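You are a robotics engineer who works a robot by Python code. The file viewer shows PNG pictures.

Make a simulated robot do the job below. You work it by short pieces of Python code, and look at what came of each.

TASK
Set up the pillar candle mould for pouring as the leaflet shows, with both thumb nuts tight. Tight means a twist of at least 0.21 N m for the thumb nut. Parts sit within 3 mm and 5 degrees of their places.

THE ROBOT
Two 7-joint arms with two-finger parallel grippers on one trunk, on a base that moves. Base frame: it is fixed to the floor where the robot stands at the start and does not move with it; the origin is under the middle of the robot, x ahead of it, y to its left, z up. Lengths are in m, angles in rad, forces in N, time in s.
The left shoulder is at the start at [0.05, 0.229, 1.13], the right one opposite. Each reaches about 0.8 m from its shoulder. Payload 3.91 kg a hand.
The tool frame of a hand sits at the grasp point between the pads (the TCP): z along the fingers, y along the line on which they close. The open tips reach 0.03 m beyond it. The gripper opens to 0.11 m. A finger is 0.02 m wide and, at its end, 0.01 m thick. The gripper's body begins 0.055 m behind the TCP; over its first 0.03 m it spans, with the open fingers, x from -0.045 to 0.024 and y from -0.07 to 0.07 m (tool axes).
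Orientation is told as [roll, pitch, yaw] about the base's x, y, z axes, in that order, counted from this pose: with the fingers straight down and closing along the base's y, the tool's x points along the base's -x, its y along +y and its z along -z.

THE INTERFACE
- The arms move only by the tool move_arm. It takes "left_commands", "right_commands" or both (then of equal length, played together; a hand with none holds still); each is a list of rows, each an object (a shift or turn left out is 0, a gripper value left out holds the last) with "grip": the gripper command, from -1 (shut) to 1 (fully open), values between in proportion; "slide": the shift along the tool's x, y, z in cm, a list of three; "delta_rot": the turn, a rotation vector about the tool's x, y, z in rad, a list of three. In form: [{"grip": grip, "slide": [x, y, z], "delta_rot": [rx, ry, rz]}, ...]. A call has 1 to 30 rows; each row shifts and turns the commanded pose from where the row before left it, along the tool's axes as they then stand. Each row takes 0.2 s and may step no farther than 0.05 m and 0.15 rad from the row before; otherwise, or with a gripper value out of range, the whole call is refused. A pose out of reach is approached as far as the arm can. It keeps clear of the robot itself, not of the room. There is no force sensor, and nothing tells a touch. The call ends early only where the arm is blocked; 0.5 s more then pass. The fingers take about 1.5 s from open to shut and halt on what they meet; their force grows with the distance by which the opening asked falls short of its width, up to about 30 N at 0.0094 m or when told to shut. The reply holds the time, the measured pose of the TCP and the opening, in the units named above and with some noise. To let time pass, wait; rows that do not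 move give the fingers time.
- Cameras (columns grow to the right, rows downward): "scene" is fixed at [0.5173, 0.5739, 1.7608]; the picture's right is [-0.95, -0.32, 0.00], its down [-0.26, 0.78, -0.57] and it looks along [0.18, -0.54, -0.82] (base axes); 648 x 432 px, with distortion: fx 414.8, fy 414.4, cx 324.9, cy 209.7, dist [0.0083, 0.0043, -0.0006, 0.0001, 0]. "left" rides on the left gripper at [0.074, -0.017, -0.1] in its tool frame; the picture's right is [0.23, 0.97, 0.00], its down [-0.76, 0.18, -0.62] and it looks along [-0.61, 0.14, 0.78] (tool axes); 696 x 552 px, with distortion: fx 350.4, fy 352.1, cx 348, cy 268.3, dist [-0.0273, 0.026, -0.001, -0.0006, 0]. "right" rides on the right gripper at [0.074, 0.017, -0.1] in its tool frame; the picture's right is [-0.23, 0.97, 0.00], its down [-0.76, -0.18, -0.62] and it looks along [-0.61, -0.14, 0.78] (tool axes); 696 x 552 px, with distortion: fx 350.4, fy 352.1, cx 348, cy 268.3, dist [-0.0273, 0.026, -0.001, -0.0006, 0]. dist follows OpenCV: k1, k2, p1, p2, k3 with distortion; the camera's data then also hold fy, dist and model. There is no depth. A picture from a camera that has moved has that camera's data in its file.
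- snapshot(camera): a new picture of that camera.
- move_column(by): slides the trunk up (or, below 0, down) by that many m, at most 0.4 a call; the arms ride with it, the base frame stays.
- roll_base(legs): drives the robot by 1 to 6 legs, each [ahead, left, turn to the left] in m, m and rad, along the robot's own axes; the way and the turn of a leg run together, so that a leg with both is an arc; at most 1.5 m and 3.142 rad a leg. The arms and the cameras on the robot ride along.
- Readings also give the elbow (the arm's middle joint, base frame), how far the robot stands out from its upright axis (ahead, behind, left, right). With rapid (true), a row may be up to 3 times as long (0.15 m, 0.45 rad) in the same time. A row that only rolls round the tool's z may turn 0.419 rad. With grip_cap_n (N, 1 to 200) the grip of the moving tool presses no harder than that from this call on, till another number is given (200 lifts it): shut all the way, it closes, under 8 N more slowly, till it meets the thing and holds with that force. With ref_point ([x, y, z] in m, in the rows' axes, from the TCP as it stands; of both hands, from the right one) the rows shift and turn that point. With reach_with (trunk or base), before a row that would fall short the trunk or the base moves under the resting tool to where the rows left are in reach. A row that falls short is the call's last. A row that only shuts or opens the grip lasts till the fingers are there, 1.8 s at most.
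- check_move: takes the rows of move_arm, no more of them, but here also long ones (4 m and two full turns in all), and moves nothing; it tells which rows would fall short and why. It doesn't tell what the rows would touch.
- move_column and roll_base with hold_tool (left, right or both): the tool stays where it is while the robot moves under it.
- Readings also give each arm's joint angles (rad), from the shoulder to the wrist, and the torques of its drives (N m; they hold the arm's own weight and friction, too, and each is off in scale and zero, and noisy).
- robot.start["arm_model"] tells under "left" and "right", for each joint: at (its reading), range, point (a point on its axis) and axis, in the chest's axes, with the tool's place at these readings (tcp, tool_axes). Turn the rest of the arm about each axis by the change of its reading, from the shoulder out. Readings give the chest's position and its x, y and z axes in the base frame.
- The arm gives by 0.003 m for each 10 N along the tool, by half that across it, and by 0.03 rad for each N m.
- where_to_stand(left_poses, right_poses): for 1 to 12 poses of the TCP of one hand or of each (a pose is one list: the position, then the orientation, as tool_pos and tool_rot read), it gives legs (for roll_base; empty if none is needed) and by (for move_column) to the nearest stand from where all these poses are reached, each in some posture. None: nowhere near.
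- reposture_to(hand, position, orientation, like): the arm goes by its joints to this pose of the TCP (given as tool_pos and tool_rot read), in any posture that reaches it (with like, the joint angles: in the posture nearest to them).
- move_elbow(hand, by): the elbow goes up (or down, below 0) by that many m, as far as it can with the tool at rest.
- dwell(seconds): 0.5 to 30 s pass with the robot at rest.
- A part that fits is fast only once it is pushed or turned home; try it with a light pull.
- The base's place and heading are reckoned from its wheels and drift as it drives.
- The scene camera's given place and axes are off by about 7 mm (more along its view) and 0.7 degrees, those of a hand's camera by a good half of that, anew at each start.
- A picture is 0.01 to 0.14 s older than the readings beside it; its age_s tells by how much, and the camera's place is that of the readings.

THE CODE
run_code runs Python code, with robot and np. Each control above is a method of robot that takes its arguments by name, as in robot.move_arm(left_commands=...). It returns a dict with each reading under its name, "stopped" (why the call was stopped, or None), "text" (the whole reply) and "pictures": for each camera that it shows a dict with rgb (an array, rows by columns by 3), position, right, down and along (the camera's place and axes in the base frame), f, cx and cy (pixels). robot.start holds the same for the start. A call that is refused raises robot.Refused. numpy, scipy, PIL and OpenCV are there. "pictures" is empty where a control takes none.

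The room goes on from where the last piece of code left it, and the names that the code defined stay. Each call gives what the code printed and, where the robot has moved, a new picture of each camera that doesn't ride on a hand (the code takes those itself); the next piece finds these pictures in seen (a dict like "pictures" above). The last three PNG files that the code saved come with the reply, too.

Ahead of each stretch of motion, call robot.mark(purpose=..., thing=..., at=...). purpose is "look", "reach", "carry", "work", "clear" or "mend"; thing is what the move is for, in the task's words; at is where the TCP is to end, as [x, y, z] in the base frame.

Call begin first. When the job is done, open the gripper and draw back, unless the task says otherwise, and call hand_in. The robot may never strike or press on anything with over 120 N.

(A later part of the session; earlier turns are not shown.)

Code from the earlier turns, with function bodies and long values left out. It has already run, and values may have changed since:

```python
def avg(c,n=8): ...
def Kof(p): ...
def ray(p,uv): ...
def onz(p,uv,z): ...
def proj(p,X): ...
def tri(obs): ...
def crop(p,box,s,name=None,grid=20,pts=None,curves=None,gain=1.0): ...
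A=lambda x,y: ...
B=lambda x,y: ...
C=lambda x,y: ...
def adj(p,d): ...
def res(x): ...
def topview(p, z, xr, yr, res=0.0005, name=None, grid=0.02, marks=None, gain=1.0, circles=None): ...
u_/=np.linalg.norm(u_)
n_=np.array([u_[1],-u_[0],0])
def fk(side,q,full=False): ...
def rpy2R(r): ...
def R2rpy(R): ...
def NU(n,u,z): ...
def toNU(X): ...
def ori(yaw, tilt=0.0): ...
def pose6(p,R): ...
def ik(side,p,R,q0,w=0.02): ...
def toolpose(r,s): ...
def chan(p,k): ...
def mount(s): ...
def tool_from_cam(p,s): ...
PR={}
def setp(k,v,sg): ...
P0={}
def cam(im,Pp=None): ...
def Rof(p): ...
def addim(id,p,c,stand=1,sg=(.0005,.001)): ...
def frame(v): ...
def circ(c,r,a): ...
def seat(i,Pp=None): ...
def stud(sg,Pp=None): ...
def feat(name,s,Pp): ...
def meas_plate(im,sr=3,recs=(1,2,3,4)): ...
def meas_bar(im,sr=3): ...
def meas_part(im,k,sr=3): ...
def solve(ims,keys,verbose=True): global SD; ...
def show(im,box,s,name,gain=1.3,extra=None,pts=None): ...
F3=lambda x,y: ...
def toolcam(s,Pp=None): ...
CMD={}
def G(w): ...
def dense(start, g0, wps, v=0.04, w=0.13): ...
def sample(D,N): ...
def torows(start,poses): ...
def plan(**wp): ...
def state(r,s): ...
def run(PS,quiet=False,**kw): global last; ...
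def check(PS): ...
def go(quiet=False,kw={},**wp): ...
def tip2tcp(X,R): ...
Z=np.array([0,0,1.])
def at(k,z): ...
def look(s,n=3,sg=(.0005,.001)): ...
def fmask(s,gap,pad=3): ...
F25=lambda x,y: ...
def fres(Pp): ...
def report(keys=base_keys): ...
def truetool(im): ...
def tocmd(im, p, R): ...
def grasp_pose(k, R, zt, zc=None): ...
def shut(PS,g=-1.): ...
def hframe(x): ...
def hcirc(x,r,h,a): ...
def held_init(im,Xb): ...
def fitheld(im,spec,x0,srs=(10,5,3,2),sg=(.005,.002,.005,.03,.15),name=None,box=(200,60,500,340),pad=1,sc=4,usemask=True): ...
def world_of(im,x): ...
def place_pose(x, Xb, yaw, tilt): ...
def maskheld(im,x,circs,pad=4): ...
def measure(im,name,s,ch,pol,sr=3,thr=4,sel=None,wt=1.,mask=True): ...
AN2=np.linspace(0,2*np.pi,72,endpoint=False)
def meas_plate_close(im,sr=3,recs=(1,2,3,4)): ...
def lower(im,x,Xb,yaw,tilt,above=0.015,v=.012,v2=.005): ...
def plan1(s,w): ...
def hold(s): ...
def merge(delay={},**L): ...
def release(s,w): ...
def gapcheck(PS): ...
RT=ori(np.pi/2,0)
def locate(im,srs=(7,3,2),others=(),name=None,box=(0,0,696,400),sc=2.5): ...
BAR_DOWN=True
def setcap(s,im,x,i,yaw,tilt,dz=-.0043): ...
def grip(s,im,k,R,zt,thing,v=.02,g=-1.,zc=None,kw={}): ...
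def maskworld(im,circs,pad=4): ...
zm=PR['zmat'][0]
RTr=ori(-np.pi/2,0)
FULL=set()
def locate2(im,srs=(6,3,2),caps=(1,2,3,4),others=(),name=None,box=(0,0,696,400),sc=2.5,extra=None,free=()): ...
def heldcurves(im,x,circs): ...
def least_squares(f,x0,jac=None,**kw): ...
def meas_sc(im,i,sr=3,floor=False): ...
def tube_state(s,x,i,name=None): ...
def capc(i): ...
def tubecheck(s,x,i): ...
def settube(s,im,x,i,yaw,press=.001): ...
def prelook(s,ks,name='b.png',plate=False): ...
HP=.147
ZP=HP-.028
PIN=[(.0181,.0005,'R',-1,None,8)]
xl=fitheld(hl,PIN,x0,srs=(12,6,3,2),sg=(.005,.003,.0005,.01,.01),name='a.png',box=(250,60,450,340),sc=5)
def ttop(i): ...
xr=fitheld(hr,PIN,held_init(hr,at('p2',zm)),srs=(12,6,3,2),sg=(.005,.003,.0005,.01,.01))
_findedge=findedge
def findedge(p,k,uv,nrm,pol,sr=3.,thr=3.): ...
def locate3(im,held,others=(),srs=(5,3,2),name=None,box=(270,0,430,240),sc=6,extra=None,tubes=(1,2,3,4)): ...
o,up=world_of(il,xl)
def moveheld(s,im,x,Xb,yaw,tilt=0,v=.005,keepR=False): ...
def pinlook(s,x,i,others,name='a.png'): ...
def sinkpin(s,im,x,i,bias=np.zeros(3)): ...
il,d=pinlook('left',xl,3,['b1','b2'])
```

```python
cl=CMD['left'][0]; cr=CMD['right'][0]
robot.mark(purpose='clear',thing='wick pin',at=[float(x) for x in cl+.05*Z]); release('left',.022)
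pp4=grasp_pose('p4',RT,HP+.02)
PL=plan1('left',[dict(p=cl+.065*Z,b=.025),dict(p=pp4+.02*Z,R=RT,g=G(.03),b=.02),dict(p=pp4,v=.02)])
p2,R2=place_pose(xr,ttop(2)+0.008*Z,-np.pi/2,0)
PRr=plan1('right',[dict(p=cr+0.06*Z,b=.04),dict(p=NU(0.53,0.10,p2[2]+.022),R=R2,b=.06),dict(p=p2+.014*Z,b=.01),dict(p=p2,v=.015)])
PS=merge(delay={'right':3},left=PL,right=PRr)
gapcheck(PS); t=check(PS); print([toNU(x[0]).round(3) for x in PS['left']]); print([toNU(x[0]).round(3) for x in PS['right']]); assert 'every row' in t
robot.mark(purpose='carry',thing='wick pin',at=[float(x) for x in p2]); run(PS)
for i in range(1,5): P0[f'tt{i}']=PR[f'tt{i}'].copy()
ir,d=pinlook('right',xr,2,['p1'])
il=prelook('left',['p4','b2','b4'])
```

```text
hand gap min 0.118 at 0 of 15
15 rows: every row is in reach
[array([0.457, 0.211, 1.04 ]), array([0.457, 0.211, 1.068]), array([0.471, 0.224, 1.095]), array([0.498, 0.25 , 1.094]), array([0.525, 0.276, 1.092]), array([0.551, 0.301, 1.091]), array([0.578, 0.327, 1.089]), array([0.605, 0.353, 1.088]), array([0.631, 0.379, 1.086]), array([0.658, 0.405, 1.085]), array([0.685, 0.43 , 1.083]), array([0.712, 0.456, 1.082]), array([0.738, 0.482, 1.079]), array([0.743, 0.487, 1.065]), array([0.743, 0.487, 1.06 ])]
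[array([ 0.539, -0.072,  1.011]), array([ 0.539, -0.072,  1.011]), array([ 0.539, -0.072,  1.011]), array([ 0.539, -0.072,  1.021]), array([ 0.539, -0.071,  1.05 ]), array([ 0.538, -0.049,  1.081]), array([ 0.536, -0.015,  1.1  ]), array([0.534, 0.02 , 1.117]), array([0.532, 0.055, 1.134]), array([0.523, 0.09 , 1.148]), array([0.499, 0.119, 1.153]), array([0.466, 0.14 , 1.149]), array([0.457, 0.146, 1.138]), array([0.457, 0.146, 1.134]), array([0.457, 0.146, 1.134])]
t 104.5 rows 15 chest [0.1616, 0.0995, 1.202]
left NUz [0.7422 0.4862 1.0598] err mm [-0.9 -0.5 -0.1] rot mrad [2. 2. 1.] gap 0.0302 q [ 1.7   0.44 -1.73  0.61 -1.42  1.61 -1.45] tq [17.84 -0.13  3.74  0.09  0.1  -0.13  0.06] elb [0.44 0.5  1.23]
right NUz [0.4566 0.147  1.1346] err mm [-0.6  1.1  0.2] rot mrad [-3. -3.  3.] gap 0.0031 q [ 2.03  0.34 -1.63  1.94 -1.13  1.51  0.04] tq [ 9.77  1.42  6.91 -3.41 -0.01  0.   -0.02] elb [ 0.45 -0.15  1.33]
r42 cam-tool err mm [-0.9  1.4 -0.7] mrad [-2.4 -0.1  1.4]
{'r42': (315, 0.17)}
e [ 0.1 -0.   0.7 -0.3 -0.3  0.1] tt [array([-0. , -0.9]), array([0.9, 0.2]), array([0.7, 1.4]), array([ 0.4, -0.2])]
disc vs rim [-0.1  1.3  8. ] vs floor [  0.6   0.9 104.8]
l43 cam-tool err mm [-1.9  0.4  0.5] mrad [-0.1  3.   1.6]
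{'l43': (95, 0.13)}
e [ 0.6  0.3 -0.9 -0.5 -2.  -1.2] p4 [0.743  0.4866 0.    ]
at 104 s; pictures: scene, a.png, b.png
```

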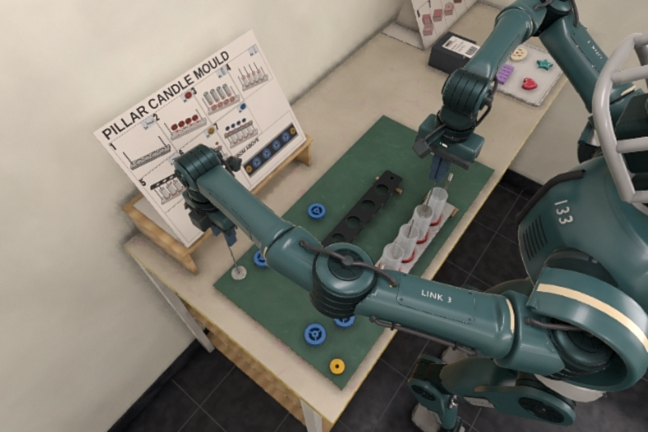

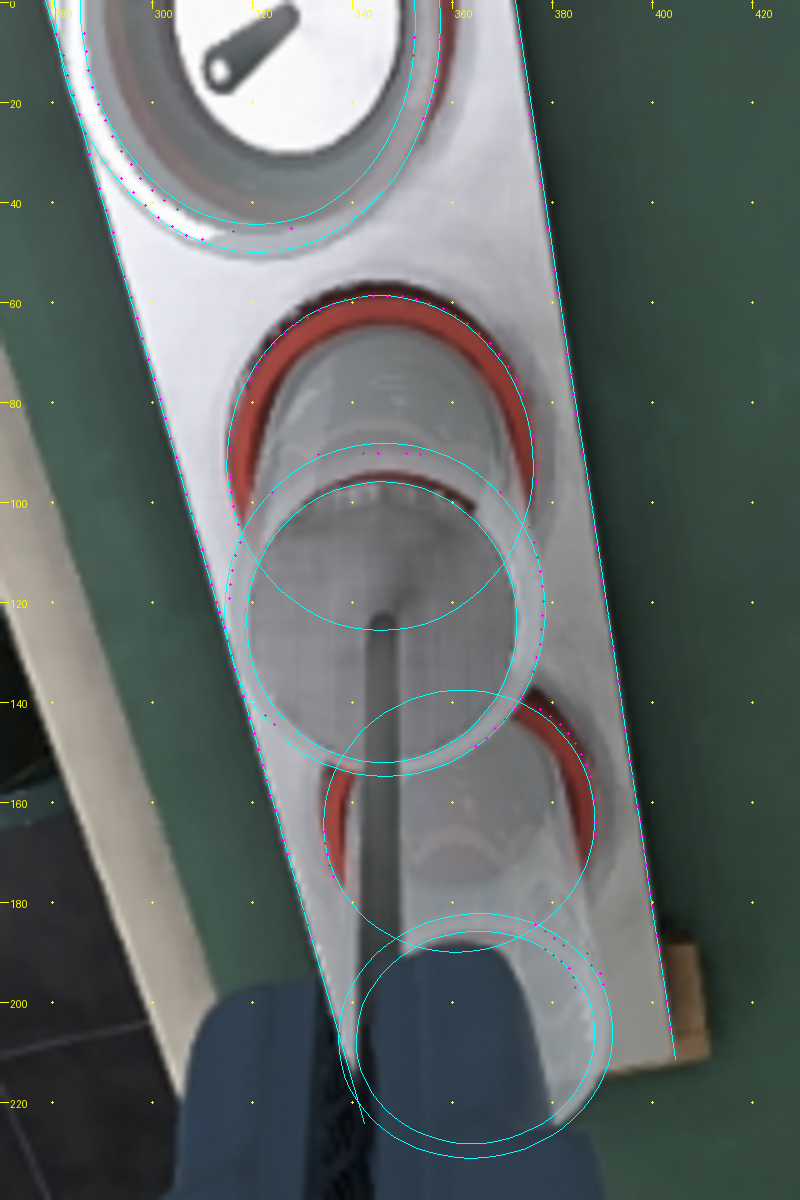

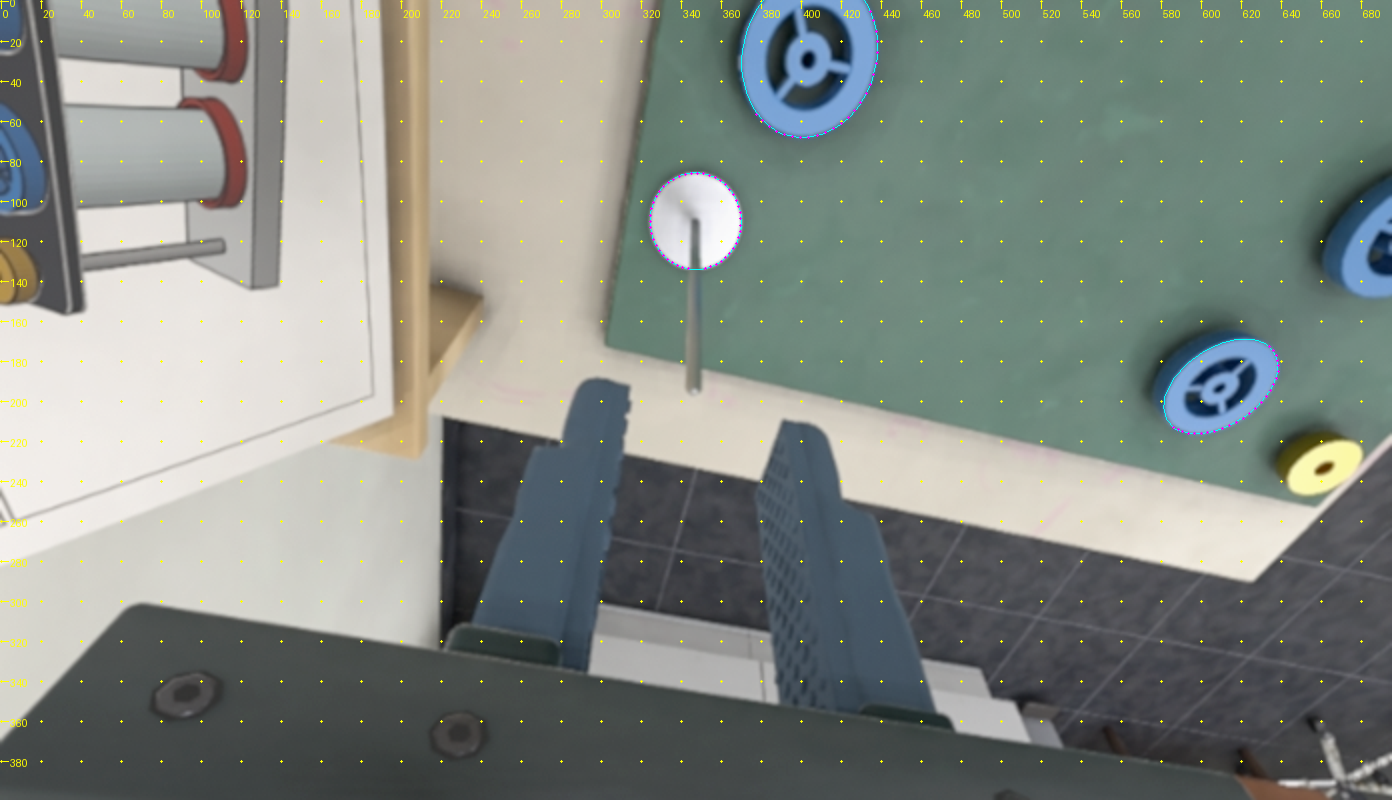

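```python
gl=tocmd(il,grasp_pose('p4',RT,ZP),RT)
w=moveheld('right',ir,xr,ttop(2)+.003*Z-.0002*u_,0,keepR=True,v=.003)
PL=plan1('left',[dict(p=gl[0],R=gl[1],g=G(.024),v=.02)]); PL.append(PL[-1][:2]+(-1.,))
PS=merge(left=PL,right=plan1('right',[w]))
robot.mark(purpose='reach',thing='wick pin',at=[float(x) for x in gl[0]]); run(PS)
hl=look('left'); xl=fitheld(hl,PIN,held_init(hl,at('p4',zm)),srs=(12,6,3,2),sg=(.005,.003,.0005,.01,.01)); xl[3:]=0
def pinlook(s,x,i,others,name='a.png'):
    im=look(s); maskheld(im,x,[(.0175,0),(.002,.06)],0); locate3(im,x,others=others)
    show(im,(295,60,400,175),10,name,extra=heldcurves(im,x,[(.0181,.0005)]),gain=1)
    o,up=world_of(im,x); d=toNU(o-ttop(i)); print('disc vs rim',(d*1e3).round(1),'vs floor',(toNU(o-capc(i))*1e3).round(1)); return im,d
ir,d=pinlook('right',xr,2,['p1']); crop(ir['p'],(295,60,400,175),10,'b.png')
```

```text
t 106.5 rows 6 chest [0.1616, 0.0996, 1.202]
left NUz [0.742  0.4864 1.0121] err mm [-2.1  0.8 -0.3] rot mrad [ 2.  5. -1.] gap 0.0026 q [ 1.62  0.45 -1.74  0.63 -1.43  1.53 -1.44] tq [17.75 -0.05  3.81  0.06  0.12 -0.17  0.02] elb [0.44 0.5  1.21]
right NUz [0.4562 0.1453 1.1309] err mm [-1.1  0.9  1.5] rot mrad [-3. -3.  3.] gap 0.0031 q [ 2.02  0.35 -1.64  1.95 -1.14  1.51  0.04] tq [ 9.9   0.72  6.8  -3.28 -0.04 -0.05 -0.01] elb [ 0.45 -0.15  1.33]
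l44 cam-tool err mm [-1.9  1.6 -0.1] mrad [1.  3.9 2.3]
held l44 mm [  0.17   0.15 149.26] rot [0.003 0.002] sd [0.1 0.1 0.4 9.1 8.5] n 87 med 0.03
r45 cam-tool err mm [-0.3 -0.4  1.4] mrad [-2.  -3.1  0.3]
{'r45': (381, 0.2)}
e [ 0.1  1.1 -0.4  1.9  0.2  0.6] tt [array([-0.1, -1.3]), array([ 0.8, -0.4]), array([0.6, 1.2]), array([ 0.4, -0.2])]
disc vs rim [0.5 0.3 3.9] vs floor [  1.2  -0.8 100.8]
at 107 s; pictures: scene, a.png, b.png
```

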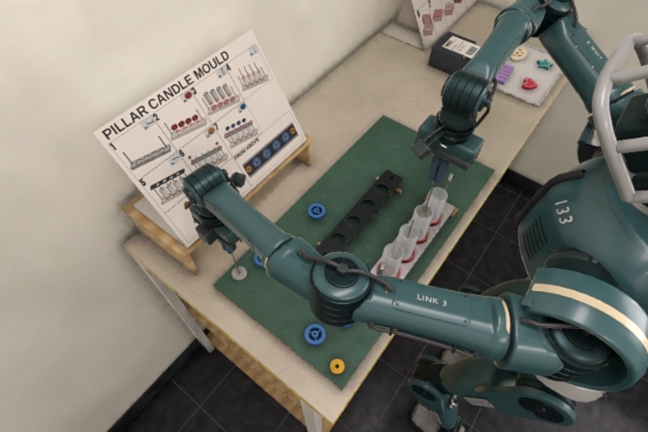

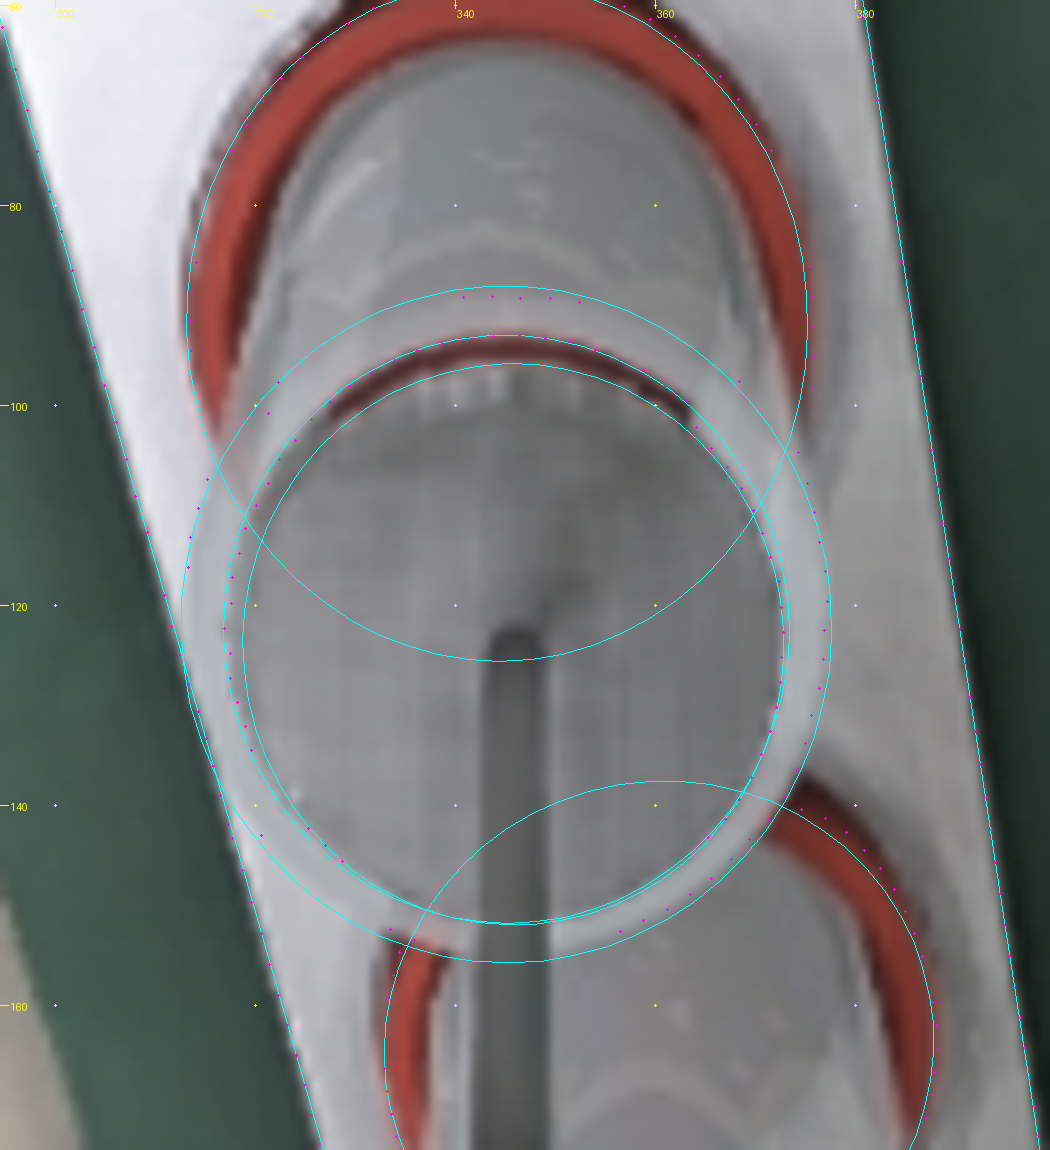

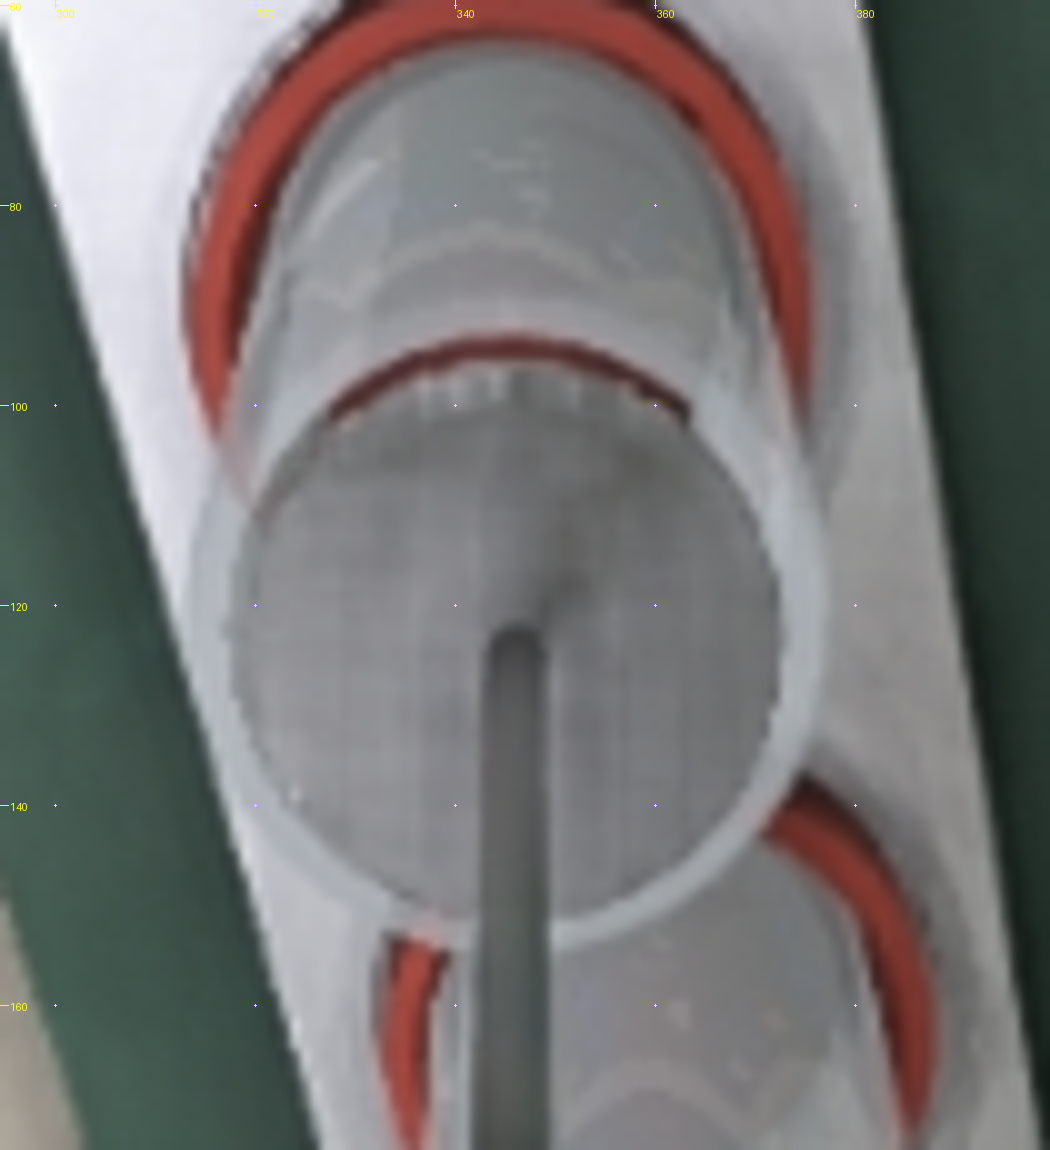

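```python
def sinkpin(s,im,x,i,bias=np.zeros(3)):
    a0=moveheld(s,im,x,ttop(i)+.0015*Z,0,keepR=True,v=.003); a0['b']=.0005
    a=moveheld(s,im,x,ttop(i)-.005*Z,0,keepR=True,v=.004); a['b']=.003
    tgt=capc(i); tgt[:2]=(tgt[:2]+ttop(i)[:2])/2
    b=moveheld(s,im,x,tgt+.008*Z+bias,0,keepR=True,v=.016); b['b']=.003
    c=moveheld(s,im,x,tgt-.0003*Z+bias,0,keepR=True,v=.005)
    robot.mark(purpose='carry',thing='wick pin',at=[float(v) for v in c['p']])
    go(**{s:[a0,a,b,c]})
sinkpin('right',ir,xr,2,-.0003*n_)
ir,d=pinlook('right',xr,2,['p1']); crop(ir['p'],(200,0,500,340),3.5,'b.png')
```

```text
t 109.1 rows 12 chest [0.1622, 0.1003, 1.2016]
right NUz [0.4567 0.146  1.0296] err mm [0.6 1.4 1.3] rot mrad [-3. -3.  3.] gap 0.0031 q [ 1.88  0.32 -1.8   2.03 -1.36  1.33  0.12] tq [ 9.51  0.05  6.46 -2.05  0.02  0.04 -0.03] elb [ 0.47 -0.14  1.29]
r46 cam-tool err mm [-0.2 -0.2  1.3] mrad [-2.6 -0.1  0.4]
{'r46': (227, 0.21)}
e [ 0.5  1.   0.2  0.6  0.1 -0.5] tt [array([0.3, 0.2]), array([ 0.9, -0.7]), array([0.6, 0.3]), array([ 0.4, -0.2])]
disc vs rim [ -0.8   0.7 -96.6] vs floor [ 0.  -0.7  0.3]
at 109 s; pictures: scene, a.png, b.png
```

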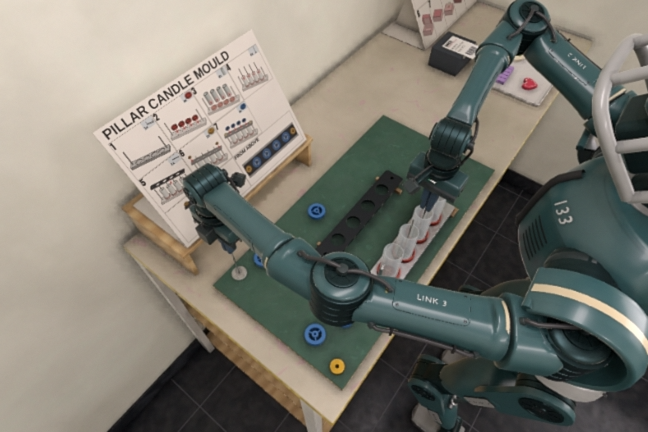

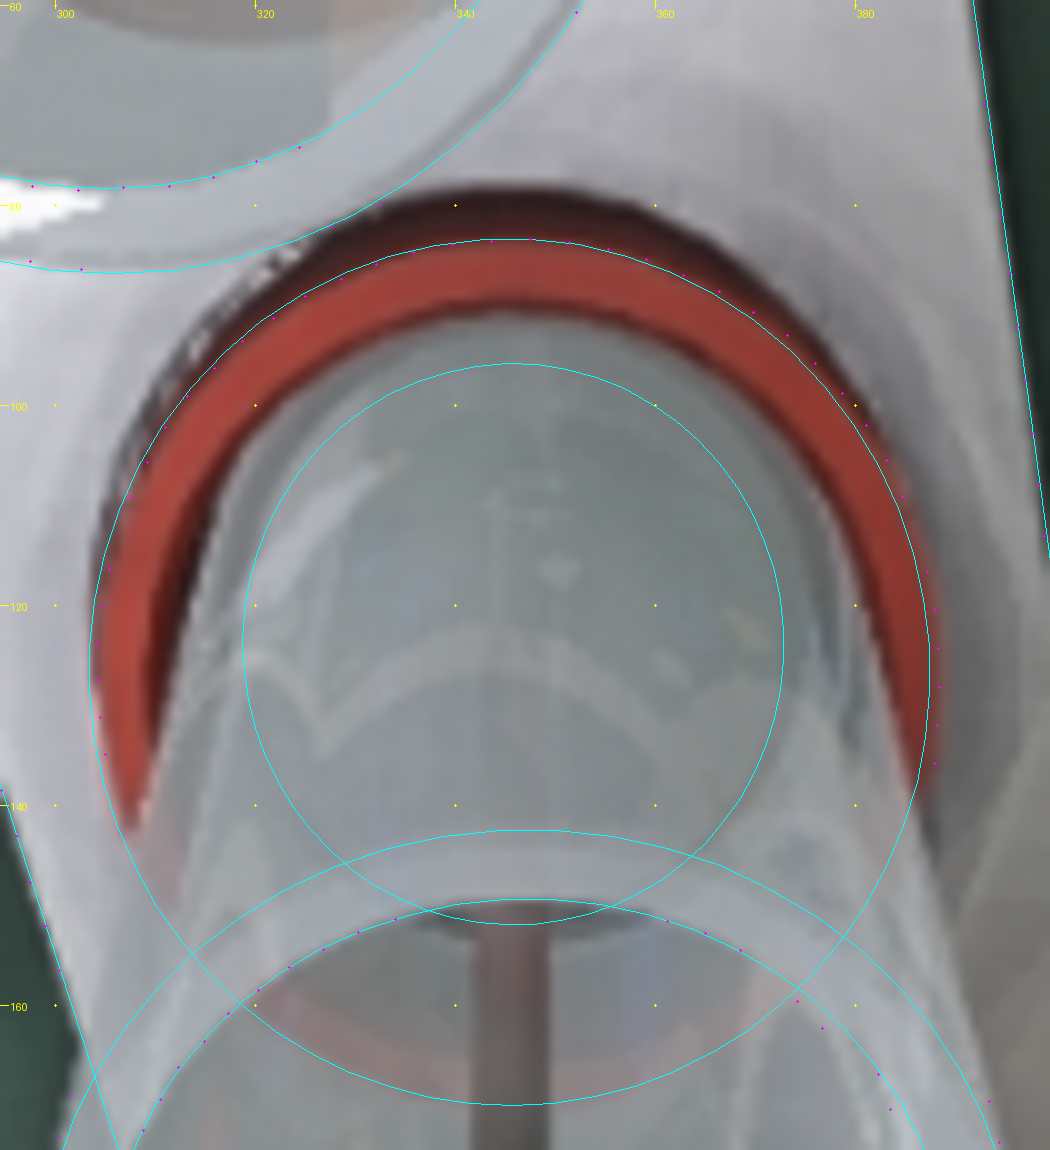

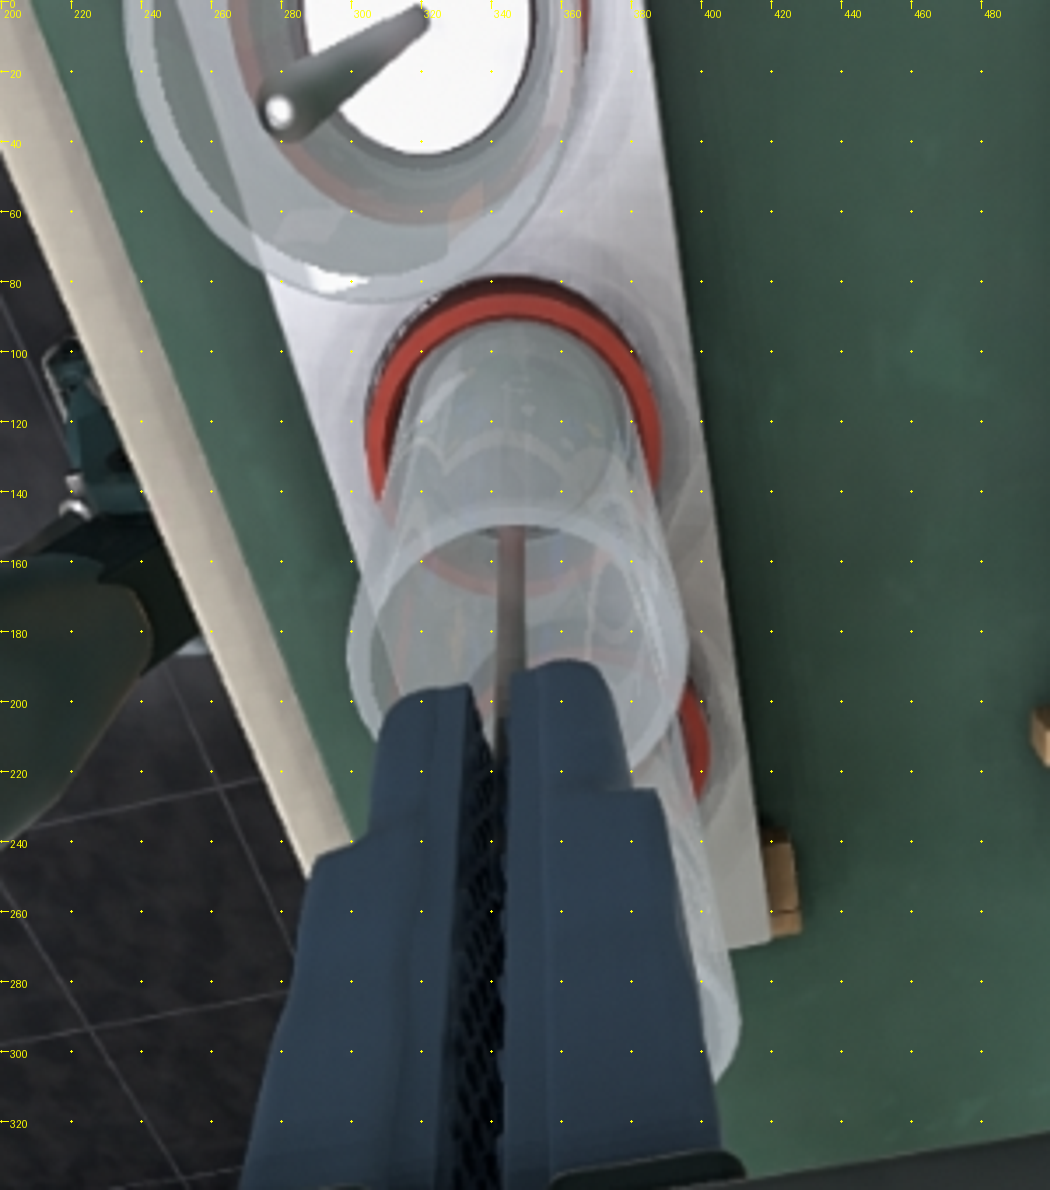

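```python
cl=CMD['left'][0]; cr=CMD['right'][0]
robot.mark(purpose='clear',thing='wick pin',at=[float(x) for x in cr+.05*Z]); release('right',.022)
pp1=grasp_pose('p1',RTr,HP+.02)
PRr=plan1('right',[dict(p=cr+.065*Z,b=.025),dict(p=pp1+.02*Z,R=RTr,g=G(.03),b=.02),dict(p=pp1,v=.02)])
p4,R4=place_pose(xl,ttop(4)+0.008*Z,np.pi/2,0)
PL=plan1('left',[dict(p=cl+0.05*Z,b=.03),dict(p=NU(0.55,0.295,p4[2]+.024),R=R4,b=.06),dict(p=p4+.014*Z,b=.01),dict(p=p4,v=.015)])
PS=merge(left=PL,right=PRr)
gapcheck(PS); t=check(PS); print([toNU(x[0]).round(3) for x in PS['left']]); assert 'every row' in t
robot.mark(purpose='carry',thing='wick pin',at=[float(x) for x in p4]); run(PS)
PR['ttd'][1]=.019
for i in range(1,5): P0[f'tt{i}']=PR[f'tt{i}'].copy()
il,d=pinlook('left',xl,4,['b1','b2'])
ir=prelook('right',['p1'])
```

```text
hand gap min 0.23 at 6 of 14
14 rows: every row is in reach
[array([0.744, 0.486, 1.022]), array([0.743, 0.484, 1.05 ]), array([0.723, 0.465, 1.073]), array([0.697, 0.44 , 1.086]), array([0.672, 0.415, 1.098]), array([0.647, 0.39 , 1.111]), array([0.622, 0.365, 1.124]), array([0.596, 0.341, 1.136]), array([0.57 , 0.317, 1.148]), array([0.538, 0.297, 1.154]), array([0.503, 0.286, 1.154]), array([0.466, 0.279, 1.15 ]), array([0.457, 0.277, 1.139]), array([0.457, 0.277, 1.135])]
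t 112.8 rows 14 chest [0.1621, 0.1008, 1.2017]
left NUz [0.4543 0.2772 1.1342] err mm [-2.3 -0.  -1.1] rot mrad [2. 4. 1.] gap 0.0027 q [ 2.01  0.69 -1.61  2.11 -1.16  1.6  -0.19] tq [10.61 -0.8   5.34 -1.59  0.04 -0.21  0.03] elb [0.38 0.57 1.31]
right NUz [ 0.5599 -0.1503  1.0608] err mm [-0.2  0.9  0.9] rot mrad [ 2. -4.  5.] gap 0.0302 q [ 1.93  1.14 -1.85  1.9  -1.42  1.57 -0.8 ] tq [ 8.78 -3.08  7.7  -1.18 -0.02 -0.02  0.03] elb [ 0.33 -0.35  1.25]
l47 cam-tool err mm [-2.4  1.3  1.3] mrad [2.4 4.3 2.2]
{'l47': (289, 0.18)}
e [ 0.5 -0.7 -0.9 -1.6  0.2 -0.7] tt [array([0.3, 0.2]), array([ 0.9, -0.7]), array([0.5, 0.1]), array([ 0.2, -0.1])]
disc vs rim [-2.   0.6  8.3] vs floor [ -2.2   0.7 105.2]
r48 cam-tool err mm [0.9 0.5 0.1] mrad [ 1.  -2.8  1.5]
{'r48': (46, 0.14)}
e [-0.1  0.2  0.2  0.1  0.1 -0. ] p1 [ 0.5602 -0.1513  0.    ]
at 113 s; pictures: scene, a.png, b.png
```

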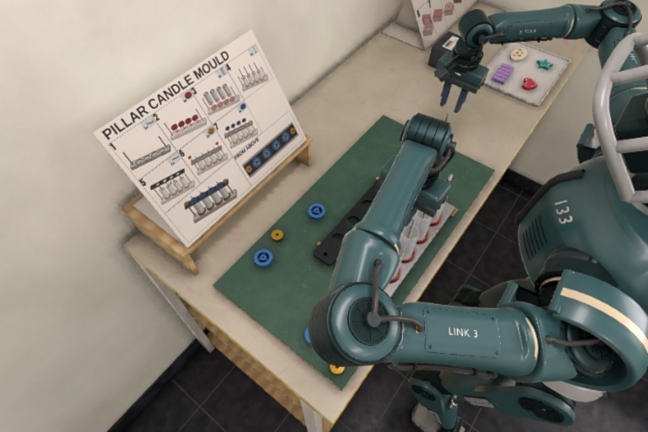

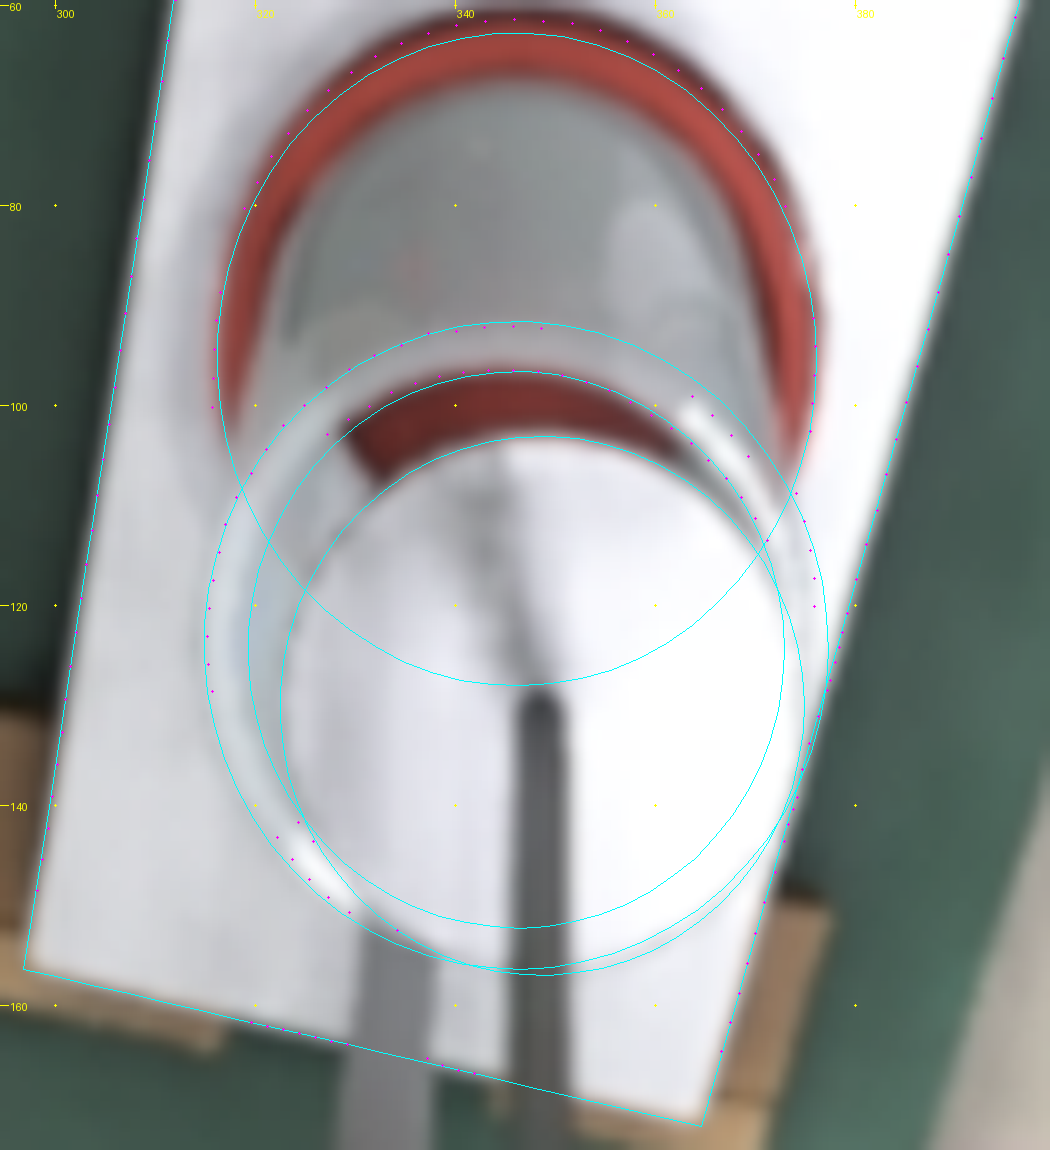

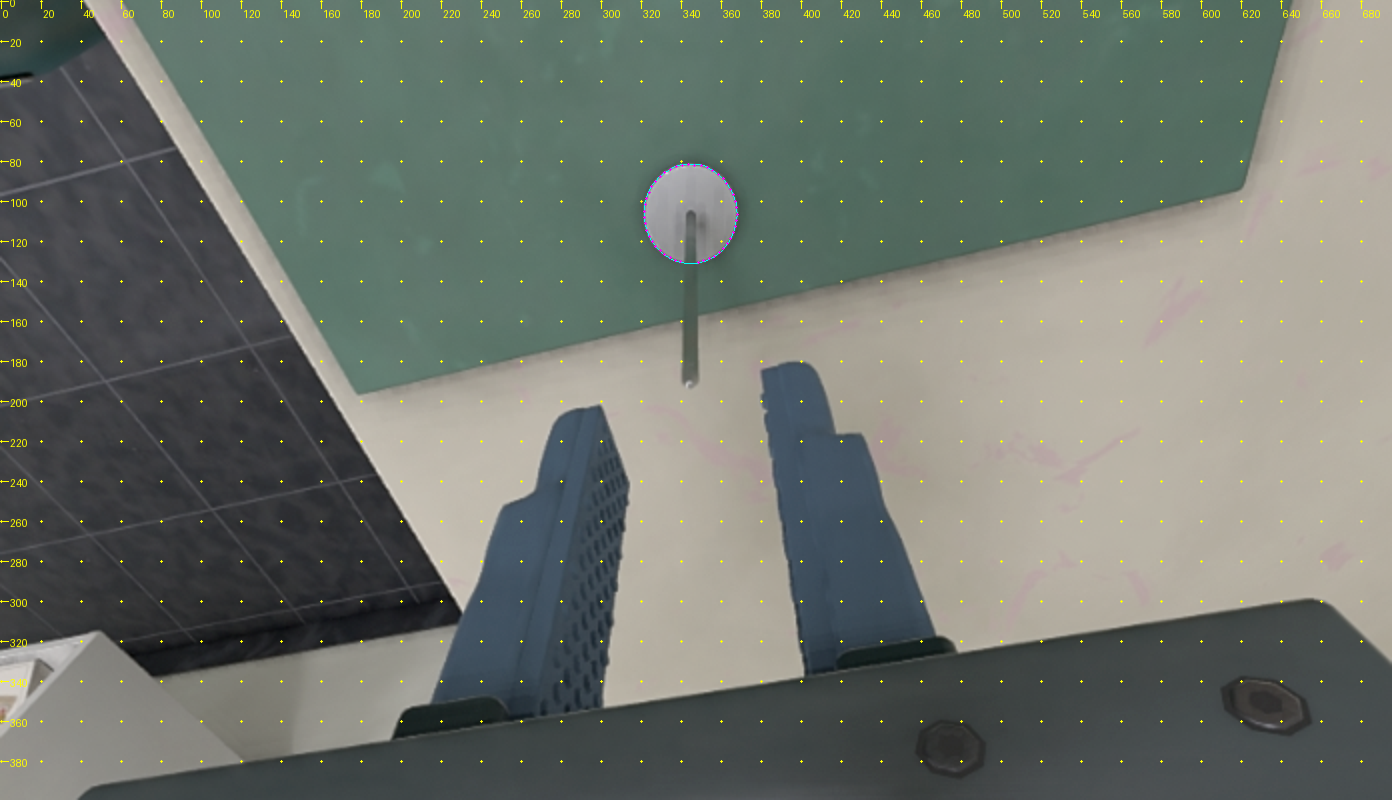

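```python
gr=tocmd(ir,grasp_pose('p1',RTr,ZP),RTr)
w=moveheld('left',il,xl,ttop(4)+.003*Z,0,keepR=True,v=.003)
PRr=plan1('right',[dict(p=gr[0],R=gr[1],g=G(.024),v=.02)]); PRr.append(PRr[-1][:2]+(-1.,))
PS=merge(right=PRr,left=plan1('left',[w]))
robot.mark(purpose='reach',thing='wick pin',at=[float(x) for x in gr[0]]); run(PS)
hr=look('right'); xr=fitheld(hr,PIN,held_init(hr,at('p1',zm)),srs=(12,6,3,2),sg=(.005,.003,.0005,.01,.01)); xr[3:]=0
il,d=pinlook('left',xl,4,['b1','b2'],name='b.png')
if np.hypot(d[0],d[1])<.0008:
    sinkpin('left',il,xl,4,-.0006*n_)
    il,d=pinlook('left',xl,4,['b1','b2']); crop(il['p'],(200,0,500,340),3.5,'a.png')
```

```text
t 114.8 rows 6 chest [0.1621, 0.1008, 1.2017]
right NUz [ 0.5599 -0.151   1.0118] err mm [0.4 1.  0.2] rot mrad [ 0. -1. -0.] gap 0.0028 q [ 1.83  1.14 -1.88  1.91 -1.5   1.46 -0.78] tq [ 8.64 -2.9   7.73 -0.97 -0.03 -0.05  0.  ] elb [ 0.33 -0.35  1.23]
left NUz [0.4574 0.2774 1.1298] err mm [-1.1  0.9 -0.2] rot mrad [ 2.  4. -1.] gap 0.0027 q [ 2.    0.69 -1.62  2.11 -1.17  1.59 -0.19] tq [11.07 -0.6   5.57 -1.52  0.11 -0.12  0.  ] elb [0.38 0.57 1.31]
r49 cam-tool err mm [ 1.4 -1.1 -0.9] mrad [-1.3 -1.6 -1.6]
held r49 mm [  0.59   0.07 148.23] rot [-0.002  0.008] sd [0.1 0.1 0.4 9.2 8.6] n 86 med 0.1
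l50 cam-tool err mm [-2.3  2.  -0.5] mrad [-1.3  4.8  1.8]
{'l50': (266, 0.15)}
e [ 1.  -0.   0.2  0.2 -1.  -1.5] tt [array([0.3, 0.2]), array([ 0.9, -0.7]), array([0.6, 0.4]), array([1. , 0.1])]
disc vs rim [-0.3  1.3  2.4] vs floor [ 0.3  1.6 99.3]
at 115 s; pictures: scene, b.png
```

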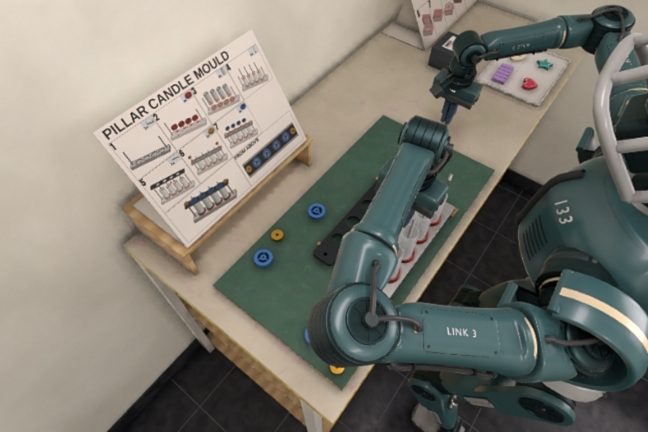

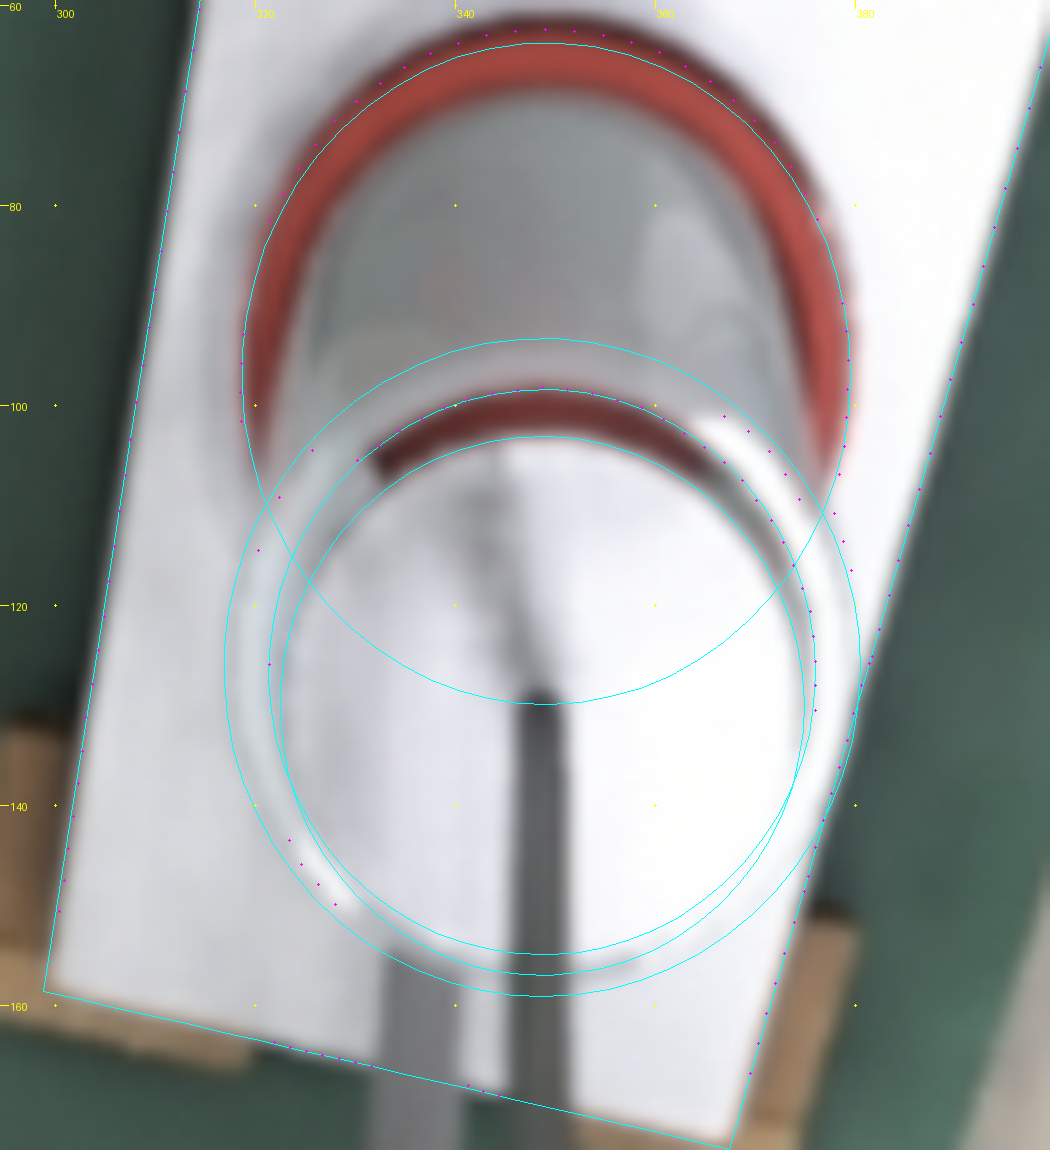

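```python
robot.mark(purpose='carry',thing='wick pin',at=[float(x) for x in CMD['left'][0]-.099*Z])
go(left=[moveheld('left',il,xl,ttop(4)+.002*Z,0,keepR=True,v=.002)])
il,d=pinlook('left',xl,4,['b1','b2'],name='b.png')
if np.hypot(d[0],d[1])<.0008:
    sinkpin('left',il,xl,4,-.0006*n_)
    il,d=pinlook('left',xl,4,['b1','b2']); crop(il['p'],(200,0,500,340),3.5,'a.png')
```

```text
t 115.3 rows 2 chest [0.1621, 0.1007, 1.2017]
left NUz [0.4562 0.2759 1.13  ] err mm [-2.7  0.7  0.4] rot mrad [ 4.  4. -1.] gap 0.0027 q [ 2.    0.68 -1.62  2.11 -1.17  1.59 -0.19] tq [10.74 -0.31  5.54 -1.66  0.1  -0.17 -0.01] elb [0.38 0.57 1.3 ]
l51 cam-tool err mm [-1.9  1.7  1.1] mrad [ 1.1  3.  -0.6]
{'l51': (302, 0.18)}
e [ 0.2 -0.1 -0.6 -0.4  0.4 -0.2] tt [array([0.3, 0.2]), array([ 0.9, -0.7]), array([0.5, 0.2]), array([ 0.7, -0.1])]
disc vs rim [-0.2 -0.2  2.7] vs floor [ 0.1 -0.2 99.6]
t 117.8 rows 11 chest [0.1606, 0.1007, 1.1988]
left NUz [0.4561 0.2774 1.0299] err mm [-2.2  1.9  0.2] rot mrad [ 2.  4. -1.] gap 0.0027 q [ 1.83  0.68 -1.78  2.19 -1.42  1.42 -0.14] tq [10.3  -0.15  5.17  0.1  -0.03 -0.2   0.06] elb [0.4  0.57 1.26]
l52 cam-tool err mm [-3.   1.7 -0.4] mrad [ 0.4  4.4 -0.3]
{'l52': (213, 0.29)}
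e [ 1.1 -0.3  0.5 -0.4 -0.9 -0.6] tt [array([0.3, 0.2]), array([ 0.9, -0.7]), array([0.5, 0.4]), array([1. , 0.2])]
disc vs rim [ -1.   -0.3 -97.6] vs floor [-0.4  0.1 -0.7]
at 118 s; pictures: scene, b.png, a.png
```

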